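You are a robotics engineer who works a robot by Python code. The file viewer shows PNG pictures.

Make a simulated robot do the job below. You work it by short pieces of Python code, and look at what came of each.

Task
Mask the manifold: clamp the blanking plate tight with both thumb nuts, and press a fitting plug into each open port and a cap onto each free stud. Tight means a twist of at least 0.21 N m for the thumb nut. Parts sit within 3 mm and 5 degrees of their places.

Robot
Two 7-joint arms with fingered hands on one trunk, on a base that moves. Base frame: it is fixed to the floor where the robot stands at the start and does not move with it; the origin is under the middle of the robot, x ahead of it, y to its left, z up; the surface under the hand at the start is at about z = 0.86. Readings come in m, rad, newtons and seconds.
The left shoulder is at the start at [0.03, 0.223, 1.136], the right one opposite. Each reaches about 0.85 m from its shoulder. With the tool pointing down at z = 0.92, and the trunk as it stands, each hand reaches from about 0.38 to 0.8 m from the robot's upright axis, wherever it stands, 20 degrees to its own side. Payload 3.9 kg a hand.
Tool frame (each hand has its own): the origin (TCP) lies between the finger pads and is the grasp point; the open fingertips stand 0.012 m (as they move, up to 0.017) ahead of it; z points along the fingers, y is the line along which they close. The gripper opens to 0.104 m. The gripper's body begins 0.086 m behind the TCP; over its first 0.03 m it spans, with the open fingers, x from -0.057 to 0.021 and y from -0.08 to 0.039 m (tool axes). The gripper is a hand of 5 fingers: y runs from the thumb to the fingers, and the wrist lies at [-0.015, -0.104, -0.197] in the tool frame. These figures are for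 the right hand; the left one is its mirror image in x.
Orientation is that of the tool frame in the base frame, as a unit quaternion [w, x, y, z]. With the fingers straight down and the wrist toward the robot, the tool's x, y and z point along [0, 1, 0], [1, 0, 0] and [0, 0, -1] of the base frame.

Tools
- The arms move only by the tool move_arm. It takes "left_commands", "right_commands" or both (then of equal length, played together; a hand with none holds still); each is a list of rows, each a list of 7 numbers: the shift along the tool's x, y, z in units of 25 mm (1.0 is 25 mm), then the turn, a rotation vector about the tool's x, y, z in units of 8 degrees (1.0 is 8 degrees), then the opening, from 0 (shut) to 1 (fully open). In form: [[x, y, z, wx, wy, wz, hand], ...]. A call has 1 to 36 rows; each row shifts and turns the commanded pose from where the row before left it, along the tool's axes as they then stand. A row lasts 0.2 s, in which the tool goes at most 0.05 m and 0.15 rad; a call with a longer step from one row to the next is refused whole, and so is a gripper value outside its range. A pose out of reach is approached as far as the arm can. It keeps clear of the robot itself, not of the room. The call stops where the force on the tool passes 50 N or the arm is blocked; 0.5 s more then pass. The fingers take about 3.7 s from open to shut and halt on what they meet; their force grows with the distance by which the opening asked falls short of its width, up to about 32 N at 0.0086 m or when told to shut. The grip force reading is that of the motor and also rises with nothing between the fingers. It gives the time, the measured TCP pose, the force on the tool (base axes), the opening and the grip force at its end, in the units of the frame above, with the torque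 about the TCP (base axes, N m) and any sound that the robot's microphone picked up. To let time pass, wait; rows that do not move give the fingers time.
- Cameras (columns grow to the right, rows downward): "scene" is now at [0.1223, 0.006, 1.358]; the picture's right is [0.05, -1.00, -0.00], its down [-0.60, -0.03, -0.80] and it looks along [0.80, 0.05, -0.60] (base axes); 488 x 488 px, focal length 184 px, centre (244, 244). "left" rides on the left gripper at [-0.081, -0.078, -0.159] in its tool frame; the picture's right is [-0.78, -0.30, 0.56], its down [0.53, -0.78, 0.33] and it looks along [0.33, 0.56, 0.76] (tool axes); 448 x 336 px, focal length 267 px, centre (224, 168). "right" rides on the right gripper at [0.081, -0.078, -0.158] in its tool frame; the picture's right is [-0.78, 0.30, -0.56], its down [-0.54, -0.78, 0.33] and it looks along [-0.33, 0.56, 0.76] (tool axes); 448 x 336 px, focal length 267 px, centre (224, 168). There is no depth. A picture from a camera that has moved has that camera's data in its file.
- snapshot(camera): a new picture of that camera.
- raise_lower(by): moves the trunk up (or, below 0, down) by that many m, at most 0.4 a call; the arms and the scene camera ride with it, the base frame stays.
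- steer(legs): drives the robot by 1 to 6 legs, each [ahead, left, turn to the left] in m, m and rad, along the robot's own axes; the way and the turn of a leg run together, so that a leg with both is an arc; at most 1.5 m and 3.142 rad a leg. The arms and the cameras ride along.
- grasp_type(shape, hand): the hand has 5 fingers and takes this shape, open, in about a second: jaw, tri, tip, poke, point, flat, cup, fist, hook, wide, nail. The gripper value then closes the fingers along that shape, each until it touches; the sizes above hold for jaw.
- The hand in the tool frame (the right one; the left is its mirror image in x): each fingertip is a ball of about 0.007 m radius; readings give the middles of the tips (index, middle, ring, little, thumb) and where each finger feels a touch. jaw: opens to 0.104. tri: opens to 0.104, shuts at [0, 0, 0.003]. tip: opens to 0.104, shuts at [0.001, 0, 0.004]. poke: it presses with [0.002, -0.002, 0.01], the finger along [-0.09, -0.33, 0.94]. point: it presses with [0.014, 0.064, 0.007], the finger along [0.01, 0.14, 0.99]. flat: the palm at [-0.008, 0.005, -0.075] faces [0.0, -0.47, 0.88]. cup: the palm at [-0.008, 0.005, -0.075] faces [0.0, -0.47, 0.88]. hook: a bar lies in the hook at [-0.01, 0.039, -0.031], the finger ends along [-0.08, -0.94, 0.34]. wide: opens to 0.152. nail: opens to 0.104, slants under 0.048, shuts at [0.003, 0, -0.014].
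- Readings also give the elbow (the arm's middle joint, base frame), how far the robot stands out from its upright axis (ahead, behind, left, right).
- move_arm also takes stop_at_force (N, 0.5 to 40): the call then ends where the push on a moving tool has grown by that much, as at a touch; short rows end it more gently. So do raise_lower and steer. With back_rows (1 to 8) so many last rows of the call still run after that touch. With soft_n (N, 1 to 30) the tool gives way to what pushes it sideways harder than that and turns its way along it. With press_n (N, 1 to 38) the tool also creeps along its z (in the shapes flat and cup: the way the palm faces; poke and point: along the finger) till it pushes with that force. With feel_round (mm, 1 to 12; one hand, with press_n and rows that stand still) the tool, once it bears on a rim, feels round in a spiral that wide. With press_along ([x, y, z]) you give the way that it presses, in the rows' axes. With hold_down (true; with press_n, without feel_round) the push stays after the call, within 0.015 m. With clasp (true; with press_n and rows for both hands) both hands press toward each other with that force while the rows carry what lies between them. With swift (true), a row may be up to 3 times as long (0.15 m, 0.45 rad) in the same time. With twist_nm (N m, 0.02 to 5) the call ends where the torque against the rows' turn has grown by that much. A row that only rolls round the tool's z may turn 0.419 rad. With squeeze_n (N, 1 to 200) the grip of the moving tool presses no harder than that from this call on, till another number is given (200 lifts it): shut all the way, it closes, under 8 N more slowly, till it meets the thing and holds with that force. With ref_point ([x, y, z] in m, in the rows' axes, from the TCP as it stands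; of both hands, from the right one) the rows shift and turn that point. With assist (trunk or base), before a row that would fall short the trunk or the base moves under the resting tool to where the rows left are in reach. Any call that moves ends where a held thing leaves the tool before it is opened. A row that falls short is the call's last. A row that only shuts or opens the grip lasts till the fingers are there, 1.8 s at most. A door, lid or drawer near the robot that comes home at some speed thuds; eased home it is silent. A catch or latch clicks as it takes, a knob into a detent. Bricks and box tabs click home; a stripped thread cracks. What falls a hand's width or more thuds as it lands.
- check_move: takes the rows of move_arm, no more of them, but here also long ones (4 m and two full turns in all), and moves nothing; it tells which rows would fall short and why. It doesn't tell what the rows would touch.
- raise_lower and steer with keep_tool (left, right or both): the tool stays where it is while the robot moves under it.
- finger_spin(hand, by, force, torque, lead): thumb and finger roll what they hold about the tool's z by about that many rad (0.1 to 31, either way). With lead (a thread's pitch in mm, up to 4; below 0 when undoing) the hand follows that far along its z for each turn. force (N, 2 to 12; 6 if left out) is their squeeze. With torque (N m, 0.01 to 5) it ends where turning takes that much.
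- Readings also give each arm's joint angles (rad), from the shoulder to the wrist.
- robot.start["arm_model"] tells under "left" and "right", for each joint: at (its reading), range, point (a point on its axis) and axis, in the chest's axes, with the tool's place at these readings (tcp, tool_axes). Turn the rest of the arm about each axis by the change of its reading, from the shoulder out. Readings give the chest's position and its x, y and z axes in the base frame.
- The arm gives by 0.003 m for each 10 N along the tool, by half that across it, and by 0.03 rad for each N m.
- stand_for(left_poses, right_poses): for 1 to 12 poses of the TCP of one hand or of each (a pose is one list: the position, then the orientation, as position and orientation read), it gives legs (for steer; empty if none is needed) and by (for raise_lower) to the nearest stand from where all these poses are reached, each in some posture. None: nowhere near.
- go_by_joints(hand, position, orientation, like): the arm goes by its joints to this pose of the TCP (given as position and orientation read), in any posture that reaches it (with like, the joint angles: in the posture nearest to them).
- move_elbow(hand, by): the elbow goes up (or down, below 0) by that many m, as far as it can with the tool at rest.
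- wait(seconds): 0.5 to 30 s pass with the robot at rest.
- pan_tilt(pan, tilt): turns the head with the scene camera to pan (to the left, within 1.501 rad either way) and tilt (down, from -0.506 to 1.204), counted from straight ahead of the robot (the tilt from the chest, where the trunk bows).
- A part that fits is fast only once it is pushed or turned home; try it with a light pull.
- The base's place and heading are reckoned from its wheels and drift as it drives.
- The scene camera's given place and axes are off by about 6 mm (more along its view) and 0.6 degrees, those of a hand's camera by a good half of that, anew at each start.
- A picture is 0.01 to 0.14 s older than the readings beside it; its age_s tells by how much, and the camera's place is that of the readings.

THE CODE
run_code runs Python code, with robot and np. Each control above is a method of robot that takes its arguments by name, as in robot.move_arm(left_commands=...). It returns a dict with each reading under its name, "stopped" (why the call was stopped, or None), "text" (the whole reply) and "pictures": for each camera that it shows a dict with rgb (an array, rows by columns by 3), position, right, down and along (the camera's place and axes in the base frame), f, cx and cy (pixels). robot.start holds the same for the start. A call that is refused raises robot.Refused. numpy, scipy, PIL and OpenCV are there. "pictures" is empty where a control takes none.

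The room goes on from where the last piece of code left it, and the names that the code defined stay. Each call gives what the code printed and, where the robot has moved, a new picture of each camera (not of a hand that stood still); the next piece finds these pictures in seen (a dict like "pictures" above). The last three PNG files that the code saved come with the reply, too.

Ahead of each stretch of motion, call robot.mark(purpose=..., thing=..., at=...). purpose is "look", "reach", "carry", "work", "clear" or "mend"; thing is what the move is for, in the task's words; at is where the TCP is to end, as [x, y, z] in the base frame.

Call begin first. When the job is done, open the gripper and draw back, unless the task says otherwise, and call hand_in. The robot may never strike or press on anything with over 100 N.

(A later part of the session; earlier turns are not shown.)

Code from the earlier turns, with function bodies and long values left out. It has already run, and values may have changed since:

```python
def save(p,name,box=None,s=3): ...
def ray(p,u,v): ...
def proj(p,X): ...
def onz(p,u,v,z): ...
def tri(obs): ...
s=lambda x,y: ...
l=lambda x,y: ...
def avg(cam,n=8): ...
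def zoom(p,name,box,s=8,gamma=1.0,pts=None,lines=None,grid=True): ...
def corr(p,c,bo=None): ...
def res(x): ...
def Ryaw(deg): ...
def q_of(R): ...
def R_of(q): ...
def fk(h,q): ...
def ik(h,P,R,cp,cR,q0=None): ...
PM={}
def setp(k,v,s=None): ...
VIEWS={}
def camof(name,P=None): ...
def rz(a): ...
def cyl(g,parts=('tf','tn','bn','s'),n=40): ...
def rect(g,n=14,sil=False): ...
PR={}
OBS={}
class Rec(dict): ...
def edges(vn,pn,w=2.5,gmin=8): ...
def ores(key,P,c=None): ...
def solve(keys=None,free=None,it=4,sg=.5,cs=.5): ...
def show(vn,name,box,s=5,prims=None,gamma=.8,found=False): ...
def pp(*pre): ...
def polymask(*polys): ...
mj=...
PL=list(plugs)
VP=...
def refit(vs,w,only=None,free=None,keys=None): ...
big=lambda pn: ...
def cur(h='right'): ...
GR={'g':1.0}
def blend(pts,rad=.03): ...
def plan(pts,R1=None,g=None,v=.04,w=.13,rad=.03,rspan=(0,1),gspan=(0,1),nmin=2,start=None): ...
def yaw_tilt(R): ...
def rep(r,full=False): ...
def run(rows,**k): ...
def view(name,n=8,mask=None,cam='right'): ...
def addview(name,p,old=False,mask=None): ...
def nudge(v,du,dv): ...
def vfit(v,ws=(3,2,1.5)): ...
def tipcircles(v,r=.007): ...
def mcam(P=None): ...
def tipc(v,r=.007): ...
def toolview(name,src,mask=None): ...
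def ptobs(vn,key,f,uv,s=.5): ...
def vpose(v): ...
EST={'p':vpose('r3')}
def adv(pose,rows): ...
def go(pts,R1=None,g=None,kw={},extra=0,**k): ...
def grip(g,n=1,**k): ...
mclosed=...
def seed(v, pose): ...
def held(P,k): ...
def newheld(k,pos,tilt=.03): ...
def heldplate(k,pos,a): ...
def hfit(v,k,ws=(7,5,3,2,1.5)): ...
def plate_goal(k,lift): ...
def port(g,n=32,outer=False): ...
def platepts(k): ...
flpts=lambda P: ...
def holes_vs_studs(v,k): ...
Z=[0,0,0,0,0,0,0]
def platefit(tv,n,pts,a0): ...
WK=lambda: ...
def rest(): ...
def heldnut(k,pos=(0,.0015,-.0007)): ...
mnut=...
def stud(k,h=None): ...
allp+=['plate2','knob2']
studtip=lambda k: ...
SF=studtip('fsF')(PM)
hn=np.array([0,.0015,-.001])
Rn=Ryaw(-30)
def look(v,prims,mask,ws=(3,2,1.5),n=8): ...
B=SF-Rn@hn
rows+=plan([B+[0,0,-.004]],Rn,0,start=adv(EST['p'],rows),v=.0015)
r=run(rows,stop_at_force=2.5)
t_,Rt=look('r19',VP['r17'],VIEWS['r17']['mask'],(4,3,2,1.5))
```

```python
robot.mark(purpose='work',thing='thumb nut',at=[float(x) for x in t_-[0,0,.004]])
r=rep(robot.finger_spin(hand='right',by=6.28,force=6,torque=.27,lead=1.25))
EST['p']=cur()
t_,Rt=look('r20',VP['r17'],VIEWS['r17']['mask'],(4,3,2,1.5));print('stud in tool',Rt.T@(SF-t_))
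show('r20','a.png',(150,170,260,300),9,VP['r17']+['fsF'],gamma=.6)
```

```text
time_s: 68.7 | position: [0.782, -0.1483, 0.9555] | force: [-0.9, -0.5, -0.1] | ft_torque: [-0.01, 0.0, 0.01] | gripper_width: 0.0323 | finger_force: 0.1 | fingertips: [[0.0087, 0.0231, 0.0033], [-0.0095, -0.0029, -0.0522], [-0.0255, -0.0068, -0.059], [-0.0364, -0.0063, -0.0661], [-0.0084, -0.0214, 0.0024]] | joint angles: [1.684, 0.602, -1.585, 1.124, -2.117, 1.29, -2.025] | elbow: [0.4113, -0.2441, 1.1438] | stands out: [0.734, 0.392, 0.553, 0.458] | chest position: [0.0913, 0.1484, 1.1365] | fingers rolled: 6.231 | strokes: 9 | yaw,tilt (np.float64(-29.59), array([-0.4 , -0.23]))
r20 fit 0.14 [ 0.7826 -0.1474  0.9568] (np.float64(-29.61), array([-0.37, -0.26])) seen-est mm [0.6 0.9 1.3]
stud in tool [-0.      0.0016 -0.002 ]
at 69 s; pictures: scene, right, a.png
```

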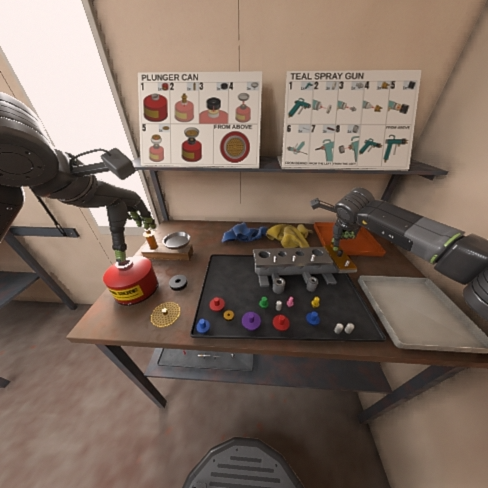

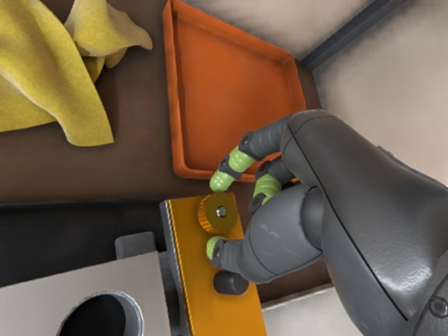

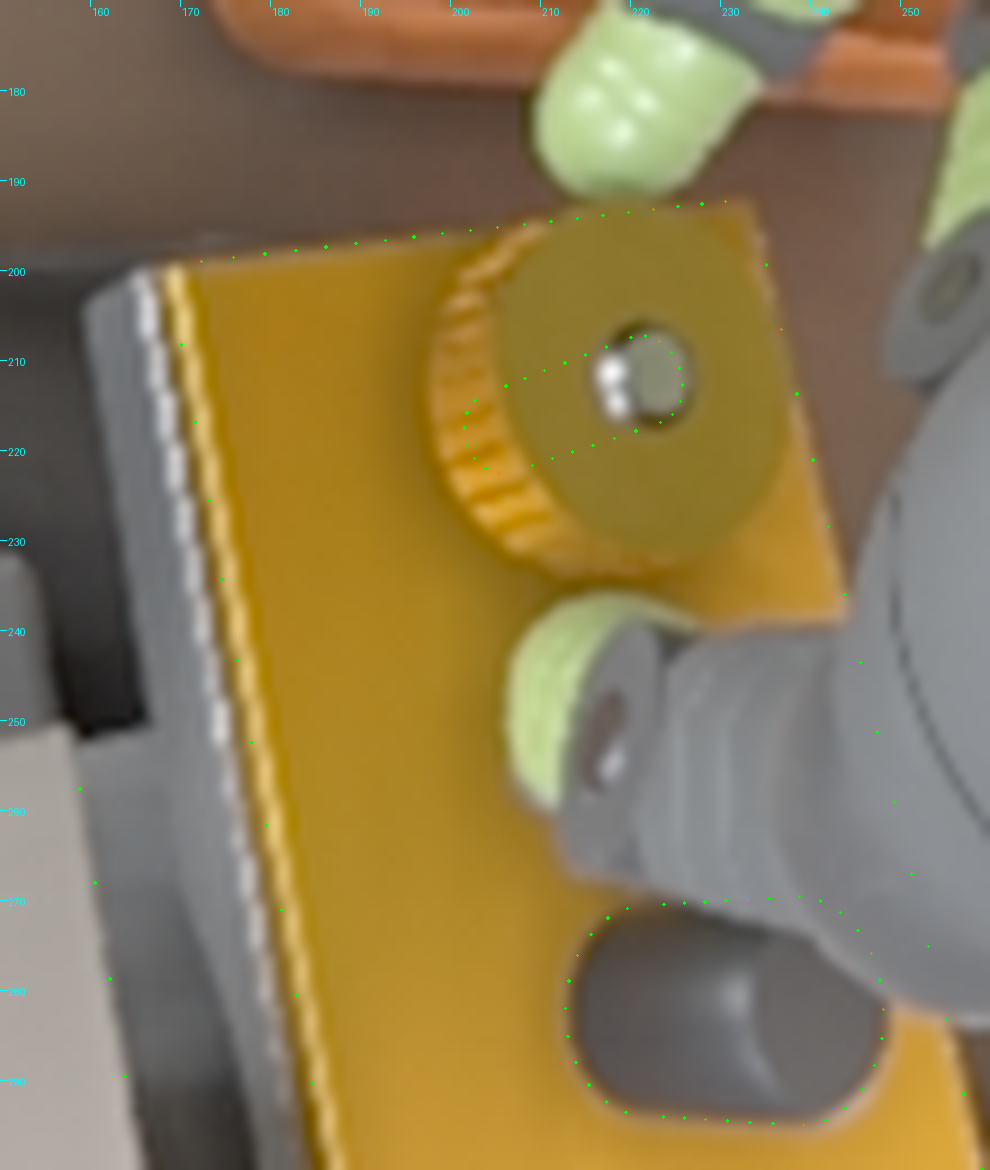

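```python
def nut_on(v,k,name,z0,mask=None):
    S_=studtip(k)(PM)
    setp(name+'.x',S_[0],.0002);setp(name+'.y',S_[1],.0002);setp(name+'.z',z0,.005)
    PR[name]=cyl(lambda P:(P[name+'.x'],P[name+'.y'],P[name+'.z']-.009,P[name+'.z'],P['nut.r']),('tf','tn'),48)
    m=VIEWS[v]['mask'];VIEWS[v]['mask']=mask
    for w in (2,1.5,1.5):
        edges(v,name,w,gmin=4);solve([(v,name)],lambda n:n.startswith(name+'.'))
    VIEWS[v]['mask']=m;pp(name+'.');OBS.pop((v,name))
nut_on('r19','fsF','n19',.959,mnut);nut_on('r20','fsF','n20',.957)
r=rep(robot.finger_spin(hand='right',by=12,force=6,torque=.27,lead=2.0))
EST['p']=cur()
t_,Rt=look('r21',VP['r17'],VIEWS['r17']['mask'],(4,3,2,1.5));print('stud in tool',Rt.T@(SF-t_))
nut_on('r21','fsF','n21',.955)
show('r21','a.png',(150,170,260,300),9,VP['r17']+['fsF','n21'],gamma=.6)
```

```text
n19.x=784.1(0.2)  n19.y=-148.2(0.2)  n19.z=960.0(0.4)
n20.x=784.2(0.1)  n20.y=-148.1(0.2)  n20.z=959.2(0.4)
time_s: 110.9 | position: [0.7826, -0.1478, 0.9525] | force: [-0.5, -0.1, 0.8] | mean force: [0.06, -0.03, -0.11] | ft_torque: [-0.02, 0.03, 0.01] | gripper_width: 0.0253 | finger_force: 0.0 | fingertips: [[0.0083, 0.0234, 0.0058], [-0.0078, -0.0035, -0.0512], [-0.0246, -0.0059, -0.0578], [-0.036, -0.0069, -0.0647], [-0.0104, -0.0193, 0.0034]] | touch: [-, -, -, -, [-0.0068, -0.0243, 0.0133]] | joint angles: [1.679, 0.602, -1.587, 1.124, -2.119, 1.285, -2.023] | elbow: [0.4135, -0.2453, 1.1469] | stands out: [0.732, 0.392, 0.553, 0.457] | chest position: [0.0911, 0.1485, 1.1365] | fingers rolled: 11.99 | strokes: 20 | yaw,tilt (np.float64(-29.59), array([-0.4 , -0.23]))
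r21 fit 0.14 [ 0.7826 -0.1474  0.9536] (np.float64(-29.58), array([-0.4 , -0.17])) seen-est mm [0.  0.4 1.1]
stud in tool [-0.      0.0016 -0.0053]
n21.x=784.2(0.1)  n21.y=-148.2(0.2)  n21.z=956.2(0.4)
at 111 s; pictures: scene, right, a.png
```

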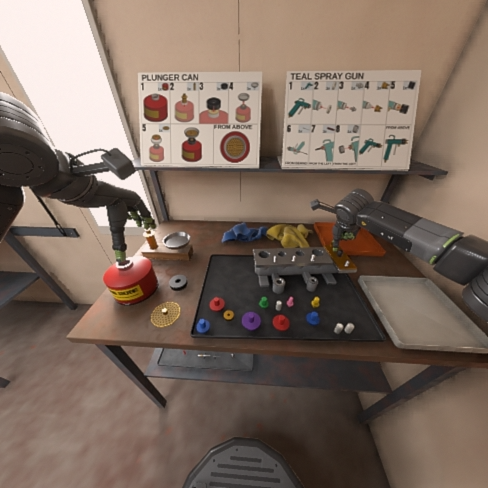

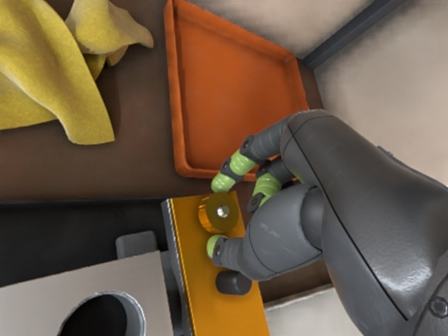

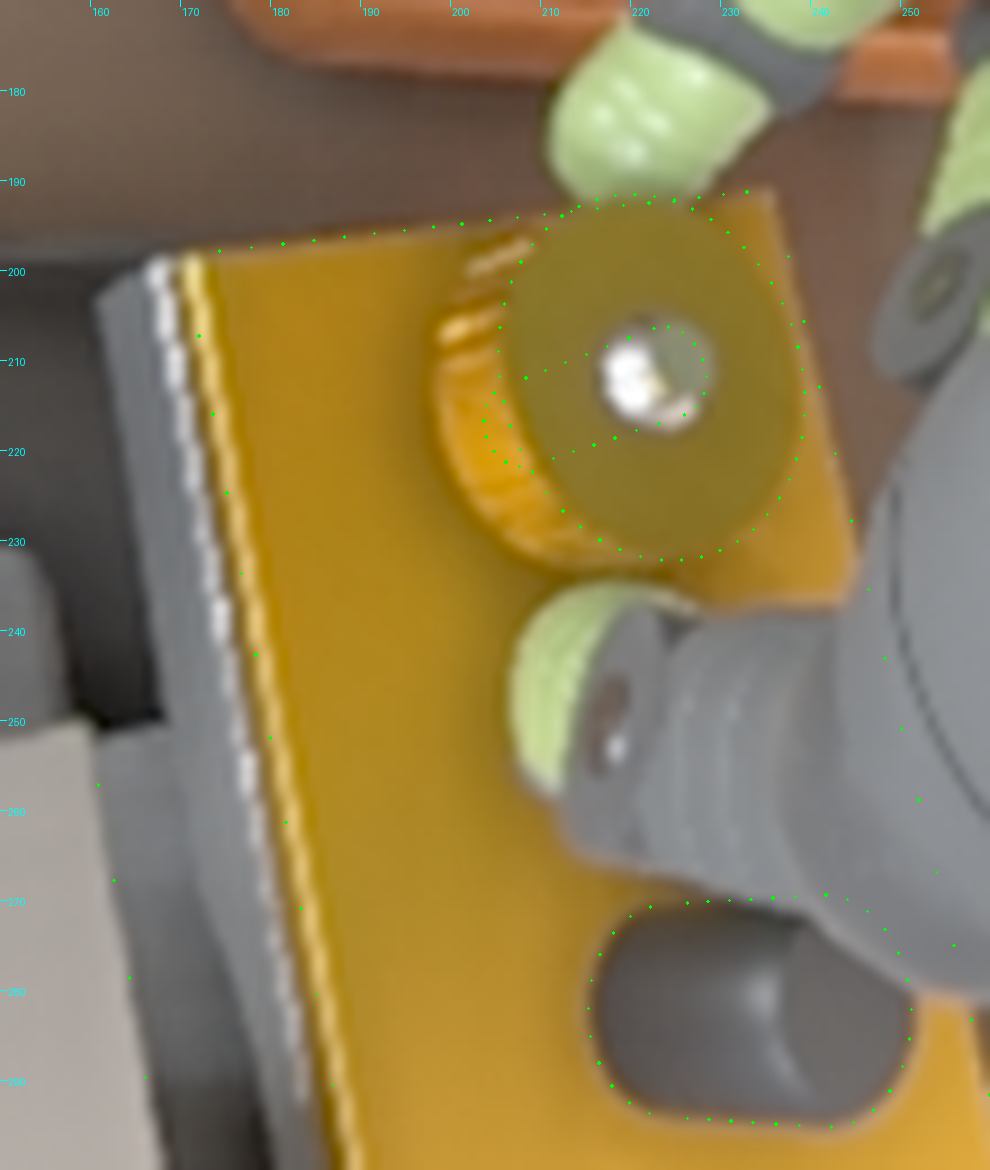

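```python
run([[0,.02,-.065,0,0,0,.35]])
r=rep(robot.finger_spin(hand='right',by=9,force=6,torque=.27,lead=0.4))
EST['p']=cur()
t_,Rt=look('r22',VP['r17'],VIEWS['r17']['mask'],(4,3,2,1.5));print('stud in tool',Rt.T@(SF-t_))
nut_on('r22','fsF','n22',.955)
show('r22','a.png',(150,170,260,300),9,VP['r17']+['fsF','n22'],gamma=.6)
```

```text
time_s: 111.9 | position: [0.7821, -0.1479, 0.9531] | force: [0.1, 0.1, 0.8] | ft_torque: [0.02, -0.02, 0.01] | gripper_width: 0.0385 | finger_force: 0.1 | fingertips: [[-0.0004, 0.0249, 0.0034], [-0.0092, -0.0034, -0.0474], [-0.0252, -0.0072, -0.0561], [-0.0359, -0.0079, -0.0624], [-0.0004, -0.0264, 0.0025]] | joint angles: [1.681, 0.602, -1.585, 1.124, -2.119, 1.286, -2.021] | elbow: [0.4135, -0.2453, 1.1469] | right joints allow a turn about the tool's z of: [0.873, -0.698] | stands out: [0.731, 0.392, 0.553, 0.458] | chest position: [0.0913, 0.1483, 1.1365] | yaw,tilt (np.float64(-29.59), array([-0.4 , -0.23]))
time_s: 153.3 | position: [0.7834, -0.1507, 0.9517] | force: [-0.2, 0.1, 0.3] | mean force: [0.13, 0.04, 0.23] | ft_torque: [0.04, 0.01, 0.0] | gripper_width: 0.0348 | finger_force: 0.0 | fingertips: [[-0.0002, 0.0262, 0.0042], [-0.0095, -0.0038, -0.0467], [-0.0255, -0.0072, -0.0555], [-0.037, -0.0081, -0.0618], [-0.0004, -0.0259, 0.0033]] | joint angles: [1.691, 0.431, -1.628, 0.916, -2.164, 1.532, -1.618] | elbow: [0.4368, -0.1945, 1.1499] | stands out: [0.722, 0.392, 0.553, 0.408] | chest position: [0.0914, 0.1486, 1.1365] | fingers rolled: 5.637 | strokes: 8 | stopped: it turns too hard, or the strokes slip, at about 0.16 N m | yaw,tilt (np.float64(-58.68), array([ 0.2, -0.3]))
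r22 fit 0.22 [ 0.7833 -0.1491  0.9544] (np.float64(-58.65), array([ 0.19, -0.29])) seen-est mm [-0.1  1.6  2.7]
stud in tool [ 0.001  -0.0005 -0.0045]
n22.x=784.2(0.1)  n22.y=-148.3(0.2)  n22.z=956.0(0.3)
at 154 s; pictures: scene, right, a.png
```

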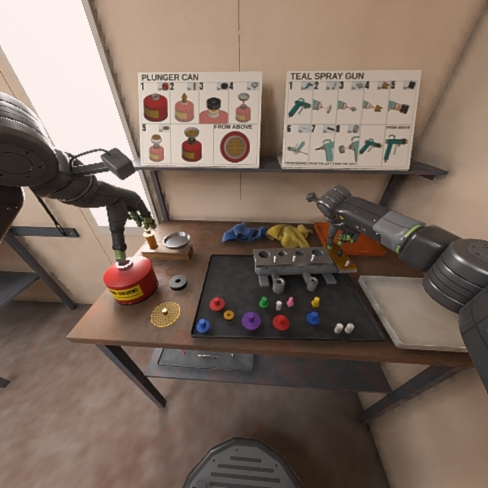

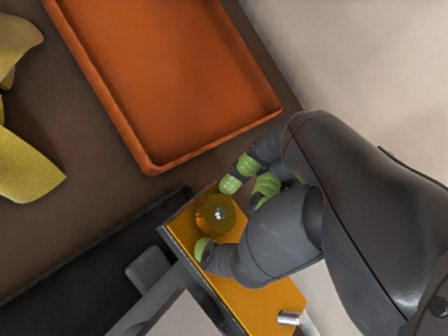

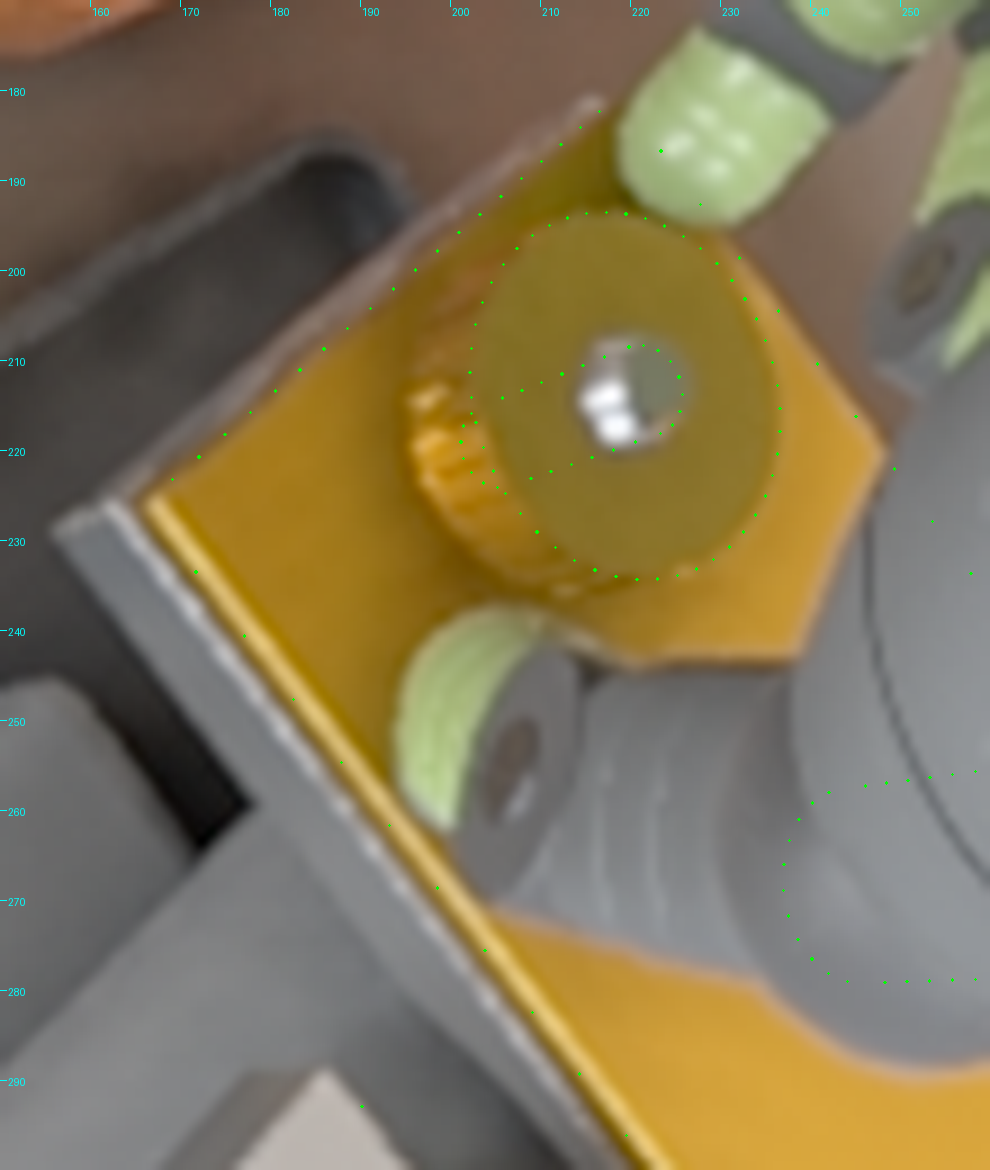

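```python
EST['p']=vpose('r22');Rw_=Ryaw(-26);hc=np.array([0,.0012,0])
Gt=np.r_[SF[:2],.9546]-Rw_@hc;GR['g']=.36
go([Gt],Rw_,.36,w=.13)
grip(0,4,squeeze_n=16)
t_,Rt=look('r23',VP['r17'],VIEWS['r17']['mask'],(4,3,2,1.5));print('stud in tool',Rt.T@(SF-t_))
show('r23','a.png',(150,170,260,300),9,['fsF','n22'],gamma=.6)
```

```text
time_s: 155.2 | position: [0.7829, -0.1483, 0.9518] | force: [0.0, 0.6, 0.7] | ft_torque: [-0.02, -0.01, -0.03] | gripper_width: 0.0374 | finger_force: 0.0 | fingertips: [[-0.0002, 0.0262, 0.0042], [-0.0095, -0.0038, -0.0467], [-0.0255, -0.0072, -0.0555], [-0.037, -0.0081, -0.0618], [-0.0003, -0.0268, 0.0033]] | touch: [-, -, -, -, [0.0037, -0.0302, 0.0119]] | joint angles: [1.682, 0.628, -1.597, 1.145, -2.098, 1.236, -2.072] | elbow: [0.4103, -0.2482, 1.1467] | right joints allow a turn about the tool's z of: [1.047, -0.698] | stands out: [0.732, 0.392, 0.553, 0.465] | chest position: [0.0911, 0.1484, 1.1365] | yaw,tilt (np.float64(-26.09), array([0.19, 0.12]))
  est [ 0.7829 -0.1477  0.9546] read-est mm [-0.  -0.6 -2.8]
time_s: 157.4 | position: [0.784, -0.1484, 0.9506] | force: [1.5, 0.1, 0.9] | mean force: [0.55, -0.23, 1.28] | ft_torque: [-0.01, -0.05, 0.05] | gripper_width: 0.021 | finger_force: 16.4 | fingertips: [[0.0002, 0.0187, 0.0039], [-0.0081, -0.0034, -0.0567], [-0.0252, -0.006, -0.0646], [-0.0371, -0.007, -0.069], [0.0, -0.0185, 0.0033]] | touch: [[-0.0002, 0.0152, 0.0044], -, -, -, [0.0001, -0.013, 0.0028]] | joint angles: [1.682, 0.628, -1.597, 1.147, -2.1, 1.234, -2.068] | elbow: [0.4103, -0.2482, 1.1467] | right joints allow a turn about the tool's z of: [1.047, -0.698] | stands out: [0.727, 0.392, 0.553, 0.465] | chest position: [0.0915, 0.1483, 1.1365] | yaw,tilt (np.float64(-26.09), array([0.26, 0.02]))
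r23 fit 0.25 [ 0.783  -0.1483  0.9527] (np.float64(-26.03), array([0.23, 0.07])) seen-est mm [ 0.1 -0.6 -1.9]
stud in tool [ 0.0006  0.0009 -0.0062]
at 157 s; pictures: scene, right, a.png
```

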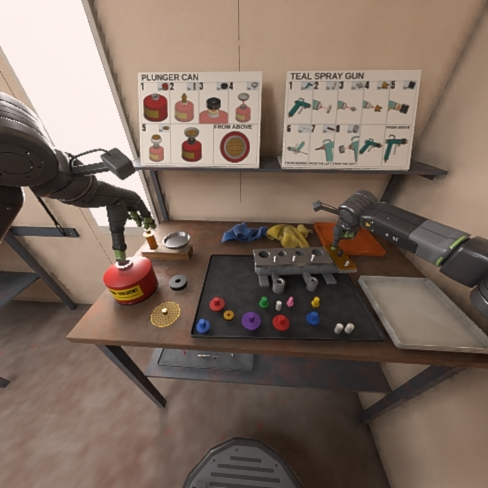

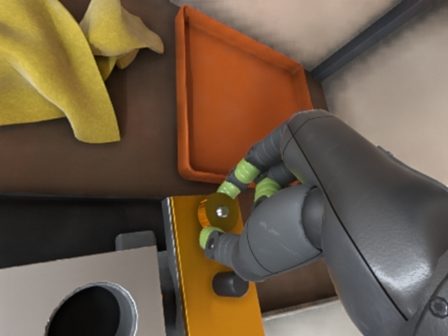

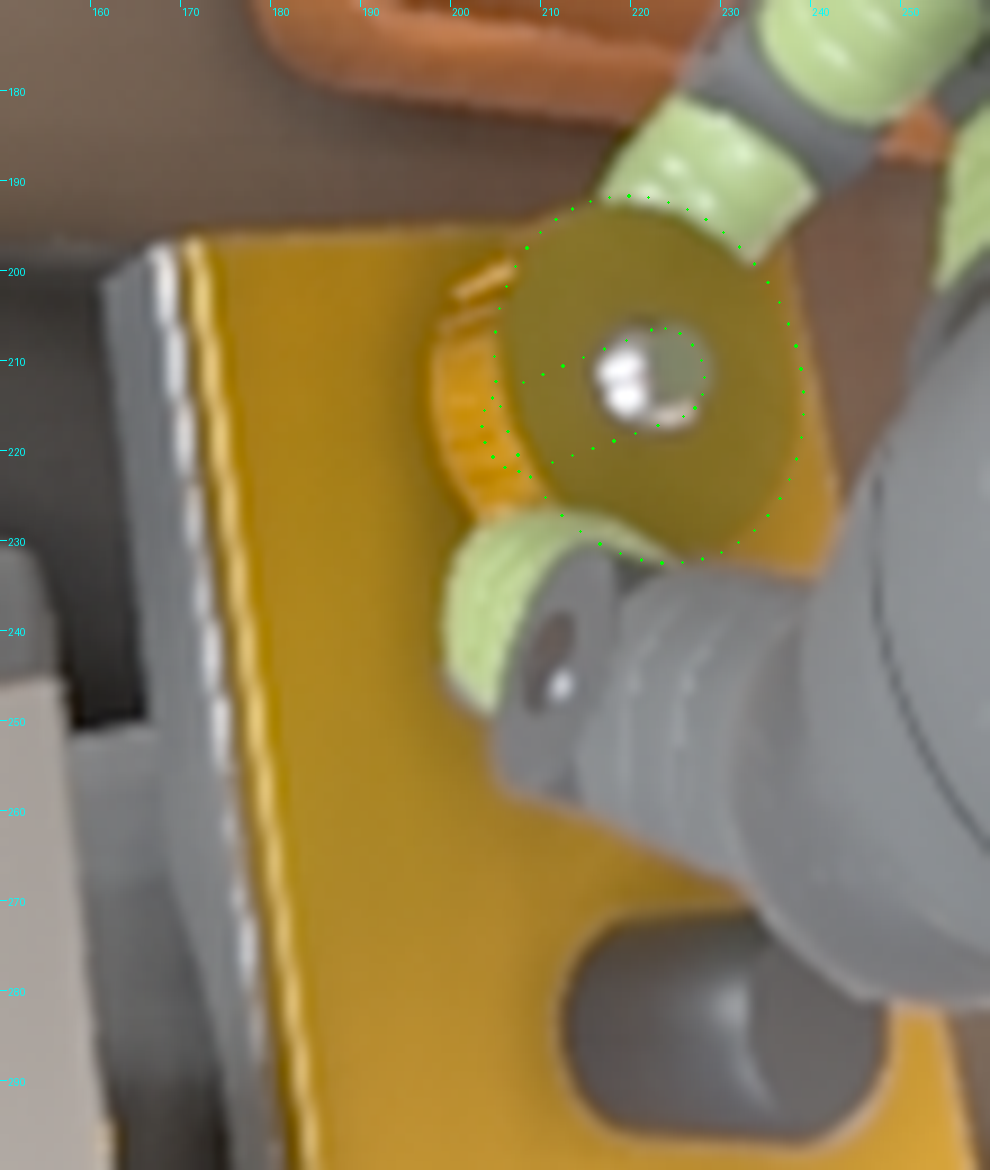

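```python
rows=[[0,0,-.004 if i<6 else 0,0,0,2.5/8,0] for i in range(20)]
r=run(rows,twist_nm=.30,ref_point=[.0004,.001,0]);EST['p']=cur()
t_,Rt=look('r24',VP['r17'],VIEWS['r17']['mask'],(4,3,2,1.5));print('stud in tool',Rt.T@(SF-t_))
show('r24','a.png',(150,170,260,300),9,['fsF','n22'],gamma=.6)
```

```text
time_s: 162.3 | position: [0.7813, -0.1498, 0.9528] | force: [-6.5, -2.0, -0.1] | ft_torque: [-0.03, -0.01, 0.04] | gripper_width: 0.0113 | finger_force: 16.3 | fingertips: [[0.0022, 0.0054, 0.0015], [-0.0077, -0.0015, -0.0575], [-0.0245, -0.0045, -0.0644], [-0.0375, -0.005, -0.071], [0.0, -0.0051, 0.0001]] | joint angles: [1.684, 0.262, -1.635, 0.62, -2.147, 1.649, -1.482] | elbow: [0.4499, -0.1388, 1.1449] | right joints allow a turn about the tool's z of: [0.0, -1.396] | stands out: [0.714, 0.392, 0.552, 0.353] | chest position: [0.091, 0.1475, 1.1368] | yaw,tilt (np.float64(-76.1), array([-0.21, -0.14]))
r24 fit 0.7 [ 0.7827 -0.1492  0.951 ] (np.float64(-76.32), array([-0.21, -0.05])) seen-est mm [ 1.4  0.6 -1.8]
stud in tool [ 0.0015 -0.0007 -0.0078]
at 162 s; pictures: scene, right, a.png
```

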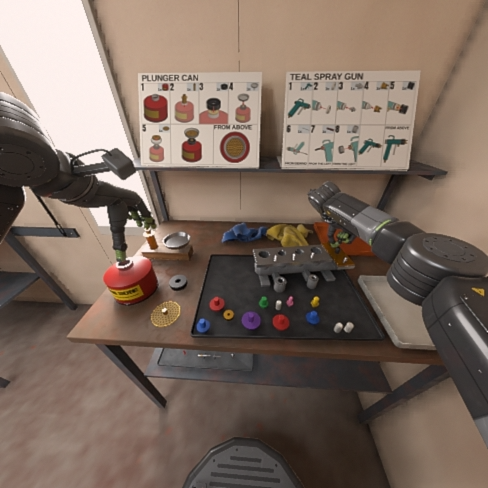

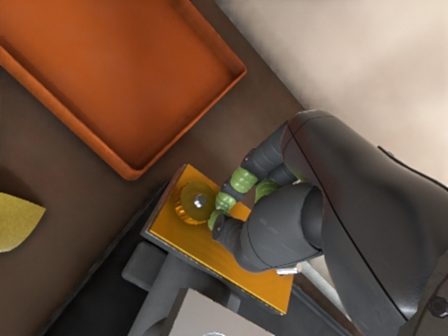

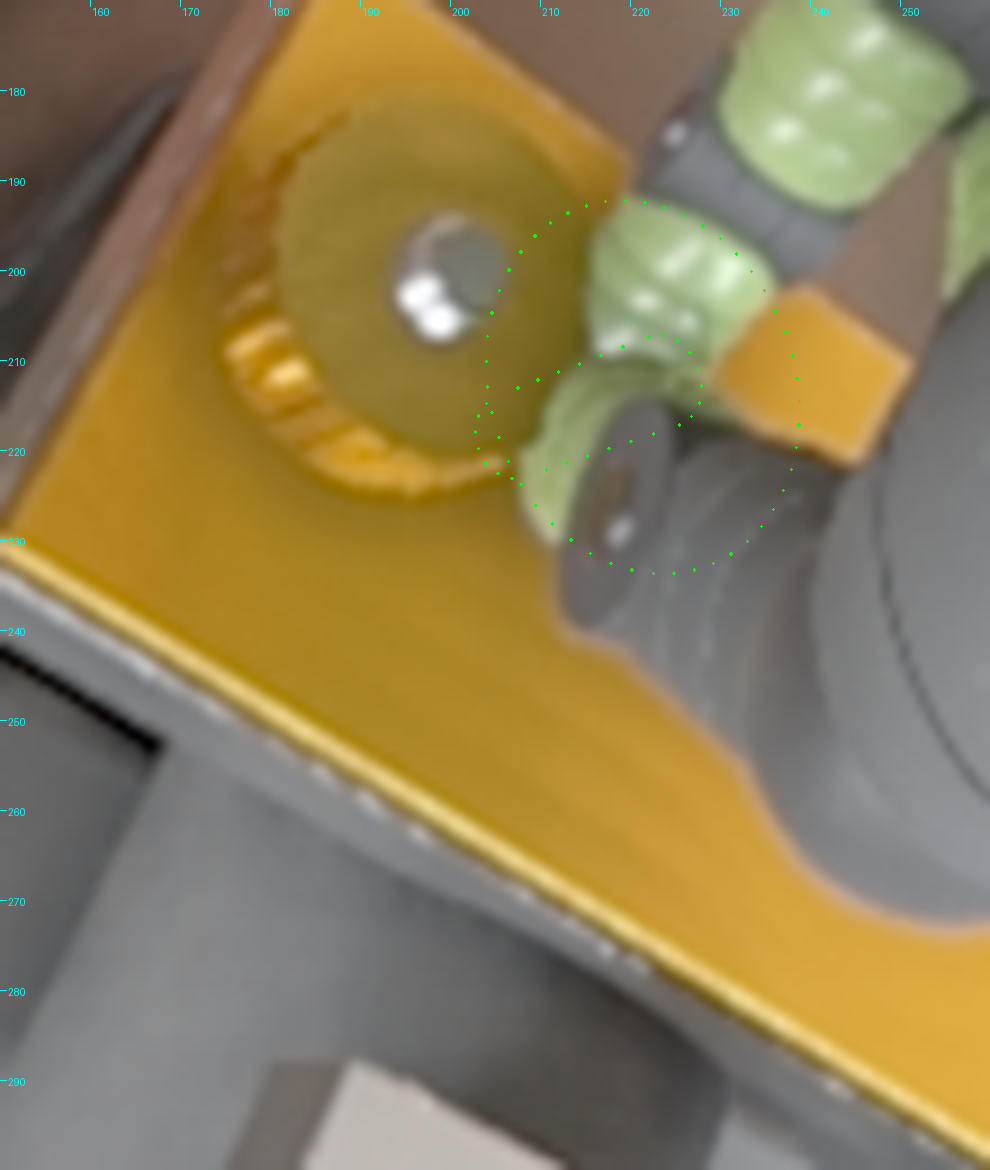

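```python
for k in [k for k in OBS if k[0]=='r24']: OBS.pop(k)
MC=np.array([.7057,.021,0])
MANI=['top','p1','p2','p3','p4','p1o','p2o','p3o','p4o','b1','b2','b1i','b2i','flange','plate2','knob2','fsF','fsN']
def Ew(e,X,P=None):
    P=PM if P is None else P
    if not e: return X
    return (X-MC)@rz(P[e+'.a']).T+MC+[P[e+'.x'],P[e+'.y'],0]
def wrap(e,k):
    def make(cam):
        cl=rz(PM[e+'.a']).T@(cam-MC-[PM[e+'.x'],PM[e+'.y'],0])+MC
        f,Tn=PR[k](cl)
        return (lambda P:Ew(e,f(P),P)),Tn@rz(PM[e+'.a']).T
    PR[k+'@'+e]=make
def epoch(e,x,y,a):
    setp(e+'.x',x,.02);setp(e+'.y',y,.02);setp(e+'.a',a,.1)
    for k in MANI: wrap(e,k)
at=lambda e,L:[k+'@'+e for k in L]
big=lambda pn: not(pn.split('@')[0][-1] in 'Sio')
seed('r24',cur())
c=camof('r24');a1=onz(c,202,199.3,.9588);a2=onz(c,299,270,.9588);a3=onz(c,189,287.5,PM['m.z']);print(a1,a2,a3)
b1_=studtip('fsF')(PM);b3=rz(PM['m.a'])@[PM['m.hx'],-PM['m.hy'],0]+[PM['m.x'],PM['m.y'],PM['m.z']]
ang=lambda d:np.arctan2(d[1],d[0]);da=ang(a3-a1)-ang(b3-b1_);d=a1-(rz(da)@(b1_-MC)+MC);print(np.degrees(da),d)
epoch('E1',d[0],d[1],da)
sc=avg('scene',8);addview('s24',sc)
show('s24','b.png',(185,235,385,345),6,at('E1',['top','b1','b2'])+[k+'F' for k in PL])
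show('r24','a.png',(120,150,320,336),5,at('E1',['top','flange','plate2','knob2','fsF','fsN']))
```

```text
[ 0.8002 -0.1446  0.9588] [ 0.7049 -0.1598  0.9588] [ 0.7752 -0.097   0.9587]
3.9088071451476676 [ 0.0049 -0.0021 -0.    ]
at 162 s; pictures: b.png, a.png
```

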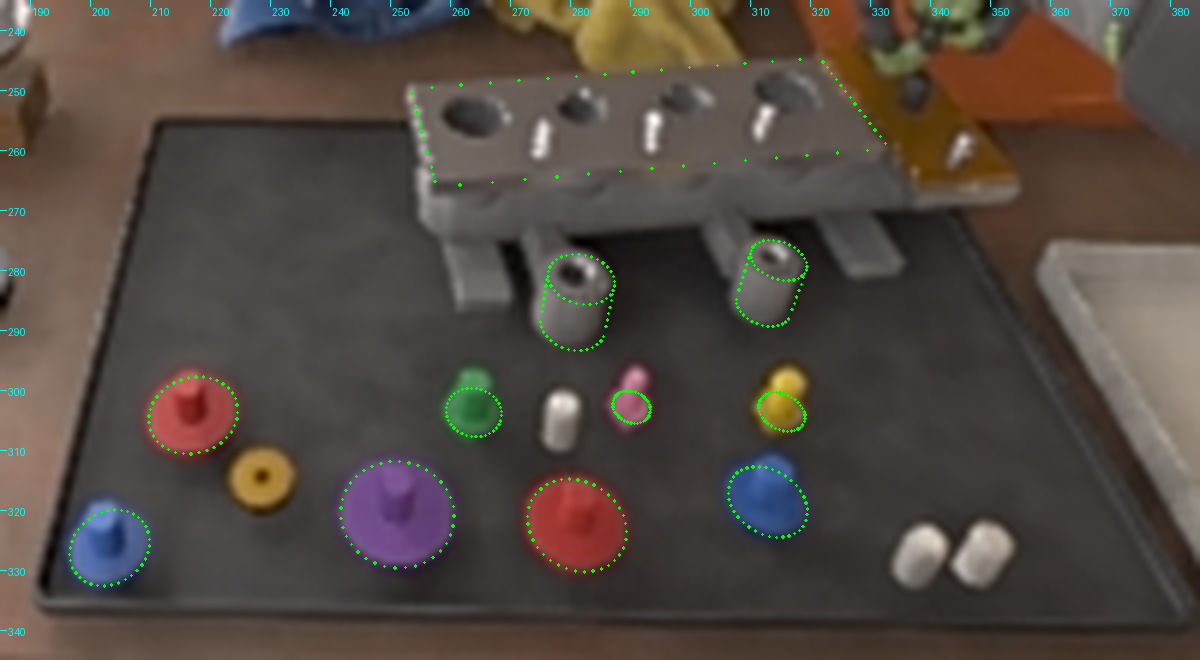

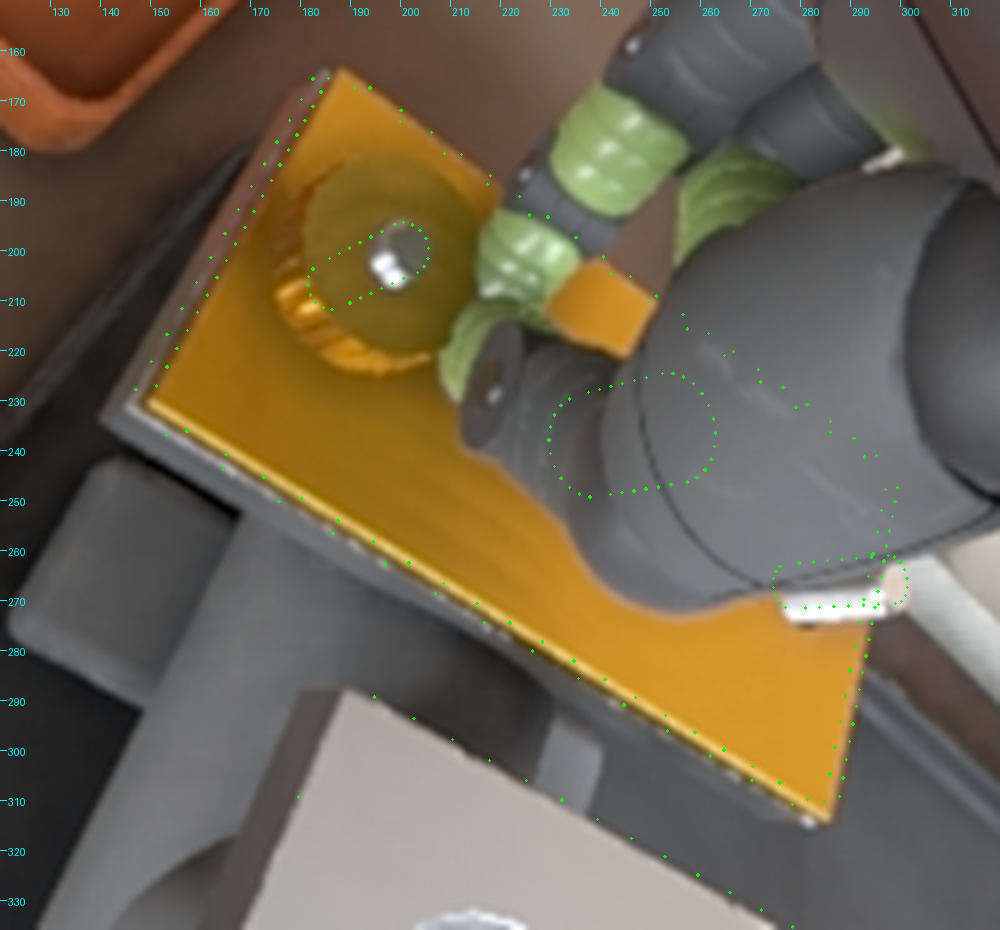

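```python
SF1=Ew('E1',studtip('fsF')(PM));print(SF1)
EST['p']=(cur()[0]+[0,0,.001],cur()[1]);p0=EST['p'][0]
robot.mark(purpose='mend',thing='thumb nut',at=[float(SF1[0]),float(SF1[1]),.955])
rows=[[-.04,0,-.02,0,0,0,.2]];GR['g']=.2
rows+=plan([p0+[-.001,0,.032],np.r_[SF1[:2],.987]],Ryaw(-18),.45,start=adv(EST['p'],rows),rspan=(.25,1),w=.145,rad=.012,gspan=(.3,1))
print(len(rows),robot.check_move(right_commands=rows)['text'])
run(rows);EST['p']=adv(EST['p'],rows)
rep(robot.grasp_type(shape='tri',hand='right'));GR['g']=1
view('r25',mask=mj);seed('r25',EST['p'])
show('r25','a.png',(0,130,300,336),4,at('E1',['top','p4','p3','flange','plate2','knob2','fsF','fsN']))
```

```text
[ 0.8002 -0.1446  0.9588]
13 every row is in reach
right fingertips at the last pose, as now bent (base frame): [[0.808, -0.143, 0.985], [0.798, -0.15, 1.044], [0.791, -0.166, 1.051], [0.786, -0.177, 1.057], [0.798, -0.142, 0.986]]
time_s: 165.5 | position: [0.8028, -0.1436, 0.9869] | force: [-0.4, -0.4, 0.0] | ft_torque: [0.0, -0.01, 0.0] | gripper_width: 0.0461 | finger_force: 0.0 | fingertips: [[0.0004, 0.0294, 0.0039], [-0.0094, -0.0035, -0.047], [-0.0261, -0.0071, -0.0544], [-0.036, -0.0086, -0.0622], [0.0008, -0.0313, 0.0032]] | joint angles: [1.723, 0.585, -1.559, 1.026, -2.009, 1.189, -2.307] | elbow: [0.4162, -0.2378, 1.1546] | right joints allow a turn about the tool's z of: [0.873, -0.349] | stands out: [0.755, 0.392, 0.553, 0.451] | chest position: [0.0926, 0.1494, 1.1382] | yaw,tilt (np.float64(-17.98), array([0.41, 0.02]))
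time_s: 166.4 | position: [0.8029, -0.1436, 0.987] | force: [0.0, -0.3, 0.7] | ft_torque: [-0.04, 0.01, -0.03] | gripper_width: 0.0943 | finger_force: 0.0 | fingertips: [[0.0079, 0.0582, 0.0025], [-0.0083, 0.0535, 0.0042], [-0.0261, -0.0071, -0.0544], [-0.036, -0.0086, -0.0622], [0.0001, -0.0592, 0.0016]] | joint angles: [1.723, 0.583, -1.559, 1.025, -2.009, 1.189, -2.306] | elbow: [0.4162, -0.2378, 1.1546] | stands out: [0.772, 0.392, 0.553, 0.451] | chest position: [0.0927, 0.1495, 1.1382] | yaw,tilt (np.float64(-18.07), array([ 0.32, -0.05]))
at 168 s; pictures: scene, right, a.png
```

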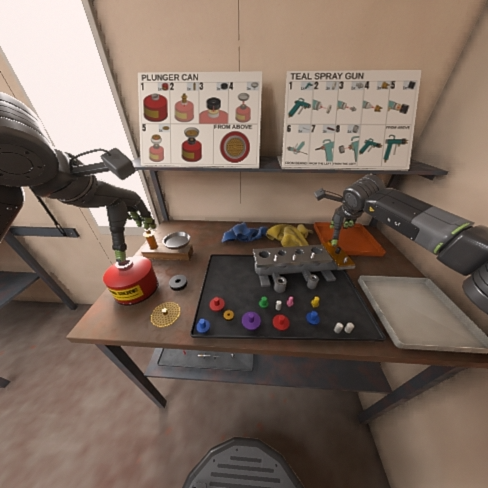

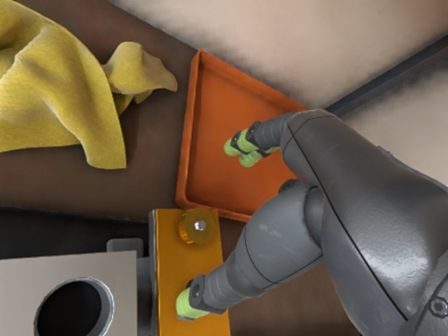

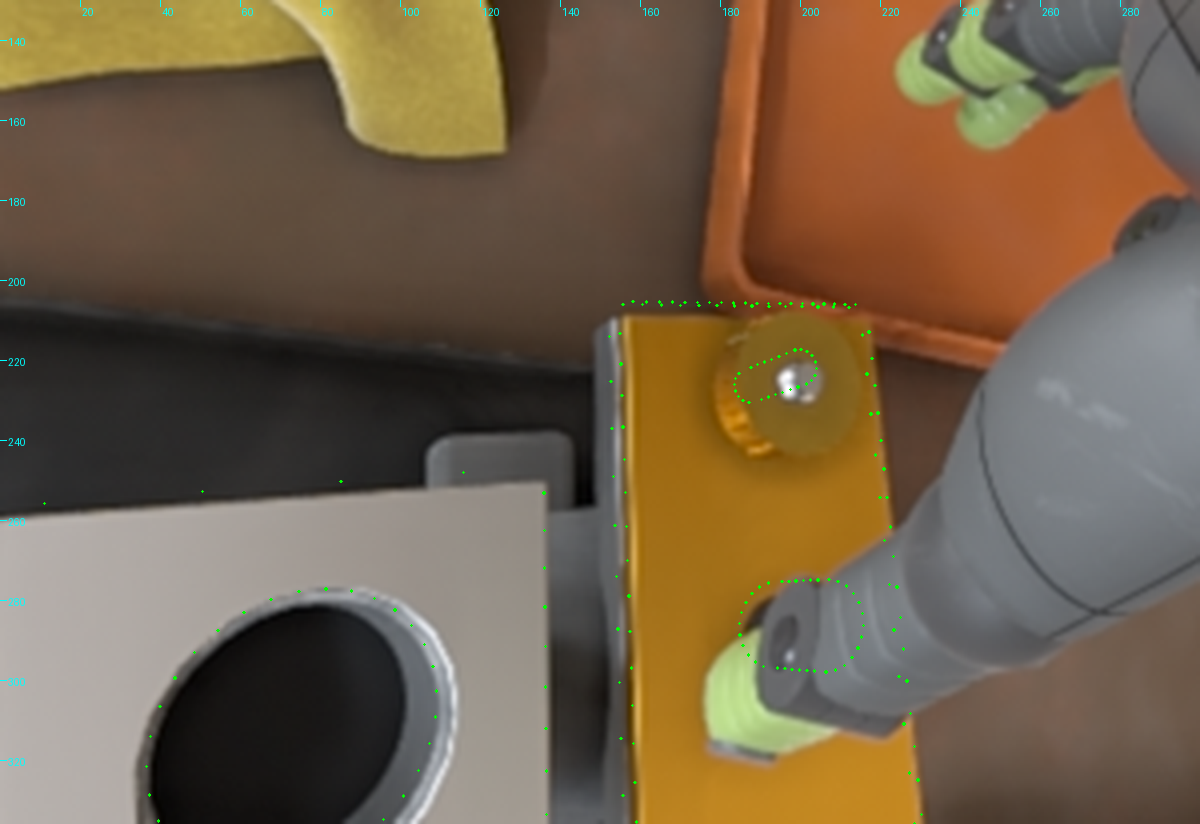

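```python
setp('nutF.z',.956,.003);setp('nutN.z',.956,.003)
for k,s_ in (('nutF','fsF'),('nutN','fsN')):
    PR[k]=cyl(lambda P,k=k,s_=s_:(*studtip(s_)(P)[:2],P[k+'.z']-.01,P[k+'.z'],P['nut.r']),('tf','bn'),40);MANI.append(k);wrap('E1',k)
VP['r25']=at('E1',['top','p4','plate2','nutF']);nudge('r25',0,3);print(vfit('r25'))
VIEWS['r24']['mask']=mclosed;VP['r24']=at('E1',['top','plate2','nutF']);print(vfit('r24'))
VP['s24']=at('E1',['top'])+[k+'F' for k in PL]+['capA','capB','capC'];vfit('s24',(1.5,))
print(refit(['r24','r25'],1.5,keys=WK()));pp('E1','nutF')
t_,Rt=vpose('r25');SF1=Ew('E1',studtip('fsF')(PM));print(t_,SF1)
EST['p']=(t_*.6+EST['p'][0]*.4,Rt);Rw_=Ryaw(-18);hc=np.array([0,.001,0])
Gt=np.r_[SF1[:2],.9552]-Rw_@hc
rows=plan([Gt+[0,0,.022]],Rw_,.35,start=EST['p'],nmin=11);GR['g']=.35
rows+=plan([Gt],Rw_,.34,start=adv(EST['p'],rows),v=.005)
r=run(rows,stop_at_force=4);EST['p']=adv(EST['p'],rows)
mtri=VIEWS['r3']['mask']
t_,Rt=look('r26',VP['r25']+['knob2@E1'],mtri,(4,3,2,1.5));print('stud in tool',Rt.T@(SF1-t_))
show('r26','a.png',(140,160,270,310),7)
```

```text
0.2554143752899367
0.2474139014721906
0.1494988013897911
E1.x=6.1(0.6)  E1.y=-2.3(0.5)  E1.a=56.1(1.9)
nutF.z=956.3(0.9)
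[ 0.8019 -0.1444  0.9875] [ 0.7998 -0.1458  0.9587]
time_s: 176.4 | position: [0.7998, -0.1451, 0.9537] | force: [0.0, -0.3, 0.2] | ft_torque: [-0.01, -0.03, 0.01] | gripper_width: 0.0361 | finger_force: 0.0 | fingertips: [[0.0086, 0.0246, 0.0042], [-0.0091, 0.0256, 0.004], [-0.0261, -0.0071, -0.0544], [-0.0367, -0.0083, -0.0615], [-0.0002, -0.0258, 0.003]] | joint angles: [1.676, 0.592, -1.573, 1.035, -2.028, 1.148, -2.281] | elbow: [0.4133, -0.2411, 1.148] | right joints allow a turn about the tool's z of: [0.873, -0.349] | stands out: [0.759, 0.392, 0.553, 0.452] | chest position: [0.0927, 0.1494, 1.1382] | yaw,tilt (np.float64(-17.98), array([-0.16,  0.03]))
r26 fit 0.14 [ 0.8004 -0.1464  0.9556] (np.float64(-18.1), array([-0.13, -0.  ])) seen-est mm [ 1.5 -0.9  0.4]
stud in tool [ 0.0004 -0.0007 -0.0031]
at 176 s; pictures: scene, right, a.png
```

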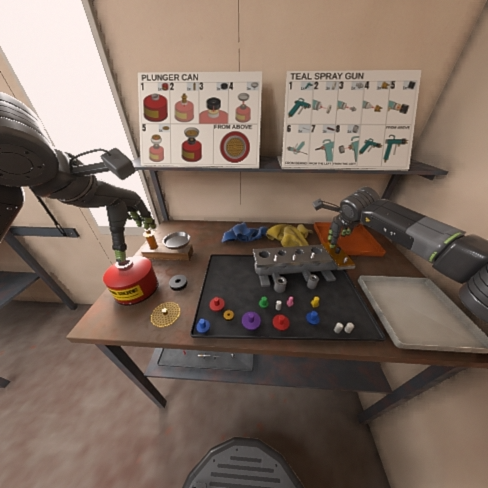

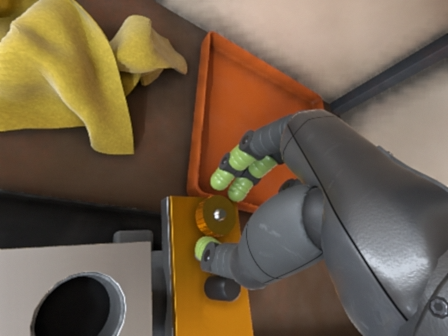

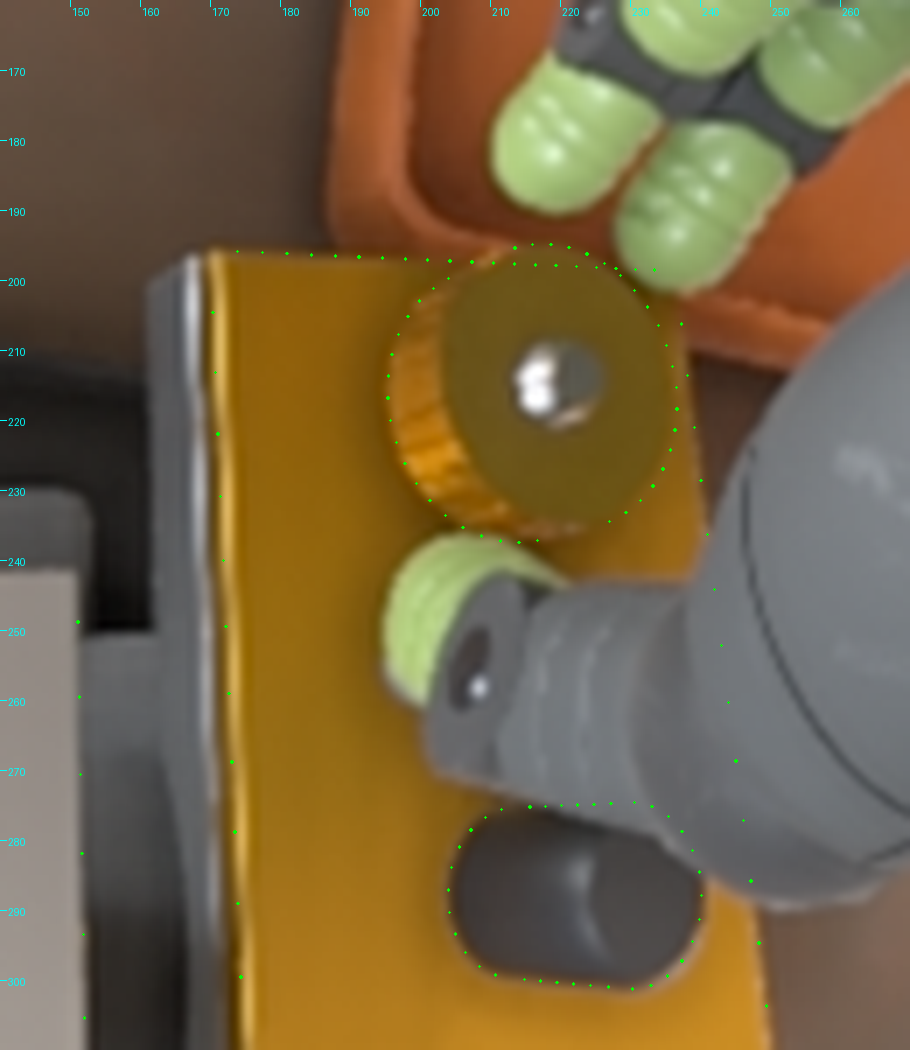

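```python
EST['p']=vpose('r26')
rows=[[.012,-.075,0,0,0,0,.30],Z,Z,Z,Z]
run(rows,squeeze_n=27);EST['p']=adv(EST['p'],rows)
t_,Rt=look('r27',VP['r26'],mtri|mclosed,(4,3,2,1.5));print('stud in tool',Rt.T@(SF1-t_))
show('r27','a.png',(160,160,270,290),8,['plate2@E1'],gamma=.6)
```

```text
time_s: 178.2 | position: [0.7985, -0.1445, 0.9526] | force: [-3.3, 0.4, 0.0] | mean force: [-2.58, 0.81, -0.07] | ft_torque: [0.0, 0.0, 0.01] | gripper_width: 0.0202 | finger_force: 27.5 | fingertips: [[0.0095, 0.0174, 0.0026], [-0.0099, 0.0164, 0.0029], [-0.026, -0.0075, -0.0638], [-0.036, -0.0077, -0.0692], [0.001, -0.0177, 0.0027]] | touch: [[0.0063, 0.0125, 0.0035], [-0.0065, 0.0132, 0.0031], -, -, [0.0, -0.0124, 0.0021]] | joint angles: [1.672, 0.595, -1.574, 1.047, -2.032, 1.148, -2.272] | elbow: [0.4129, -0.2412, 1.144] | right joints allow a turn about the tool's z of: [0.873, -0.349] | stands out: [0.751, 0.392, 0.553, 0.454] | chest position: [0.0922, 0.1496, 1.1382] | yaw,tilt (np.float64(-17.98), array([-0.16,  0.03]))
r27 fit 0.13 [ 0.7981 -0.145   0.9539] (np.float64(-18.06), array([-0.28, -0.03])) seen-est mm [-0.5  0.5 -1.7]
stud in tool [-0.0003  0.0018 -0.0048]
at 178 s; pictures: scene, right, a.png
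```

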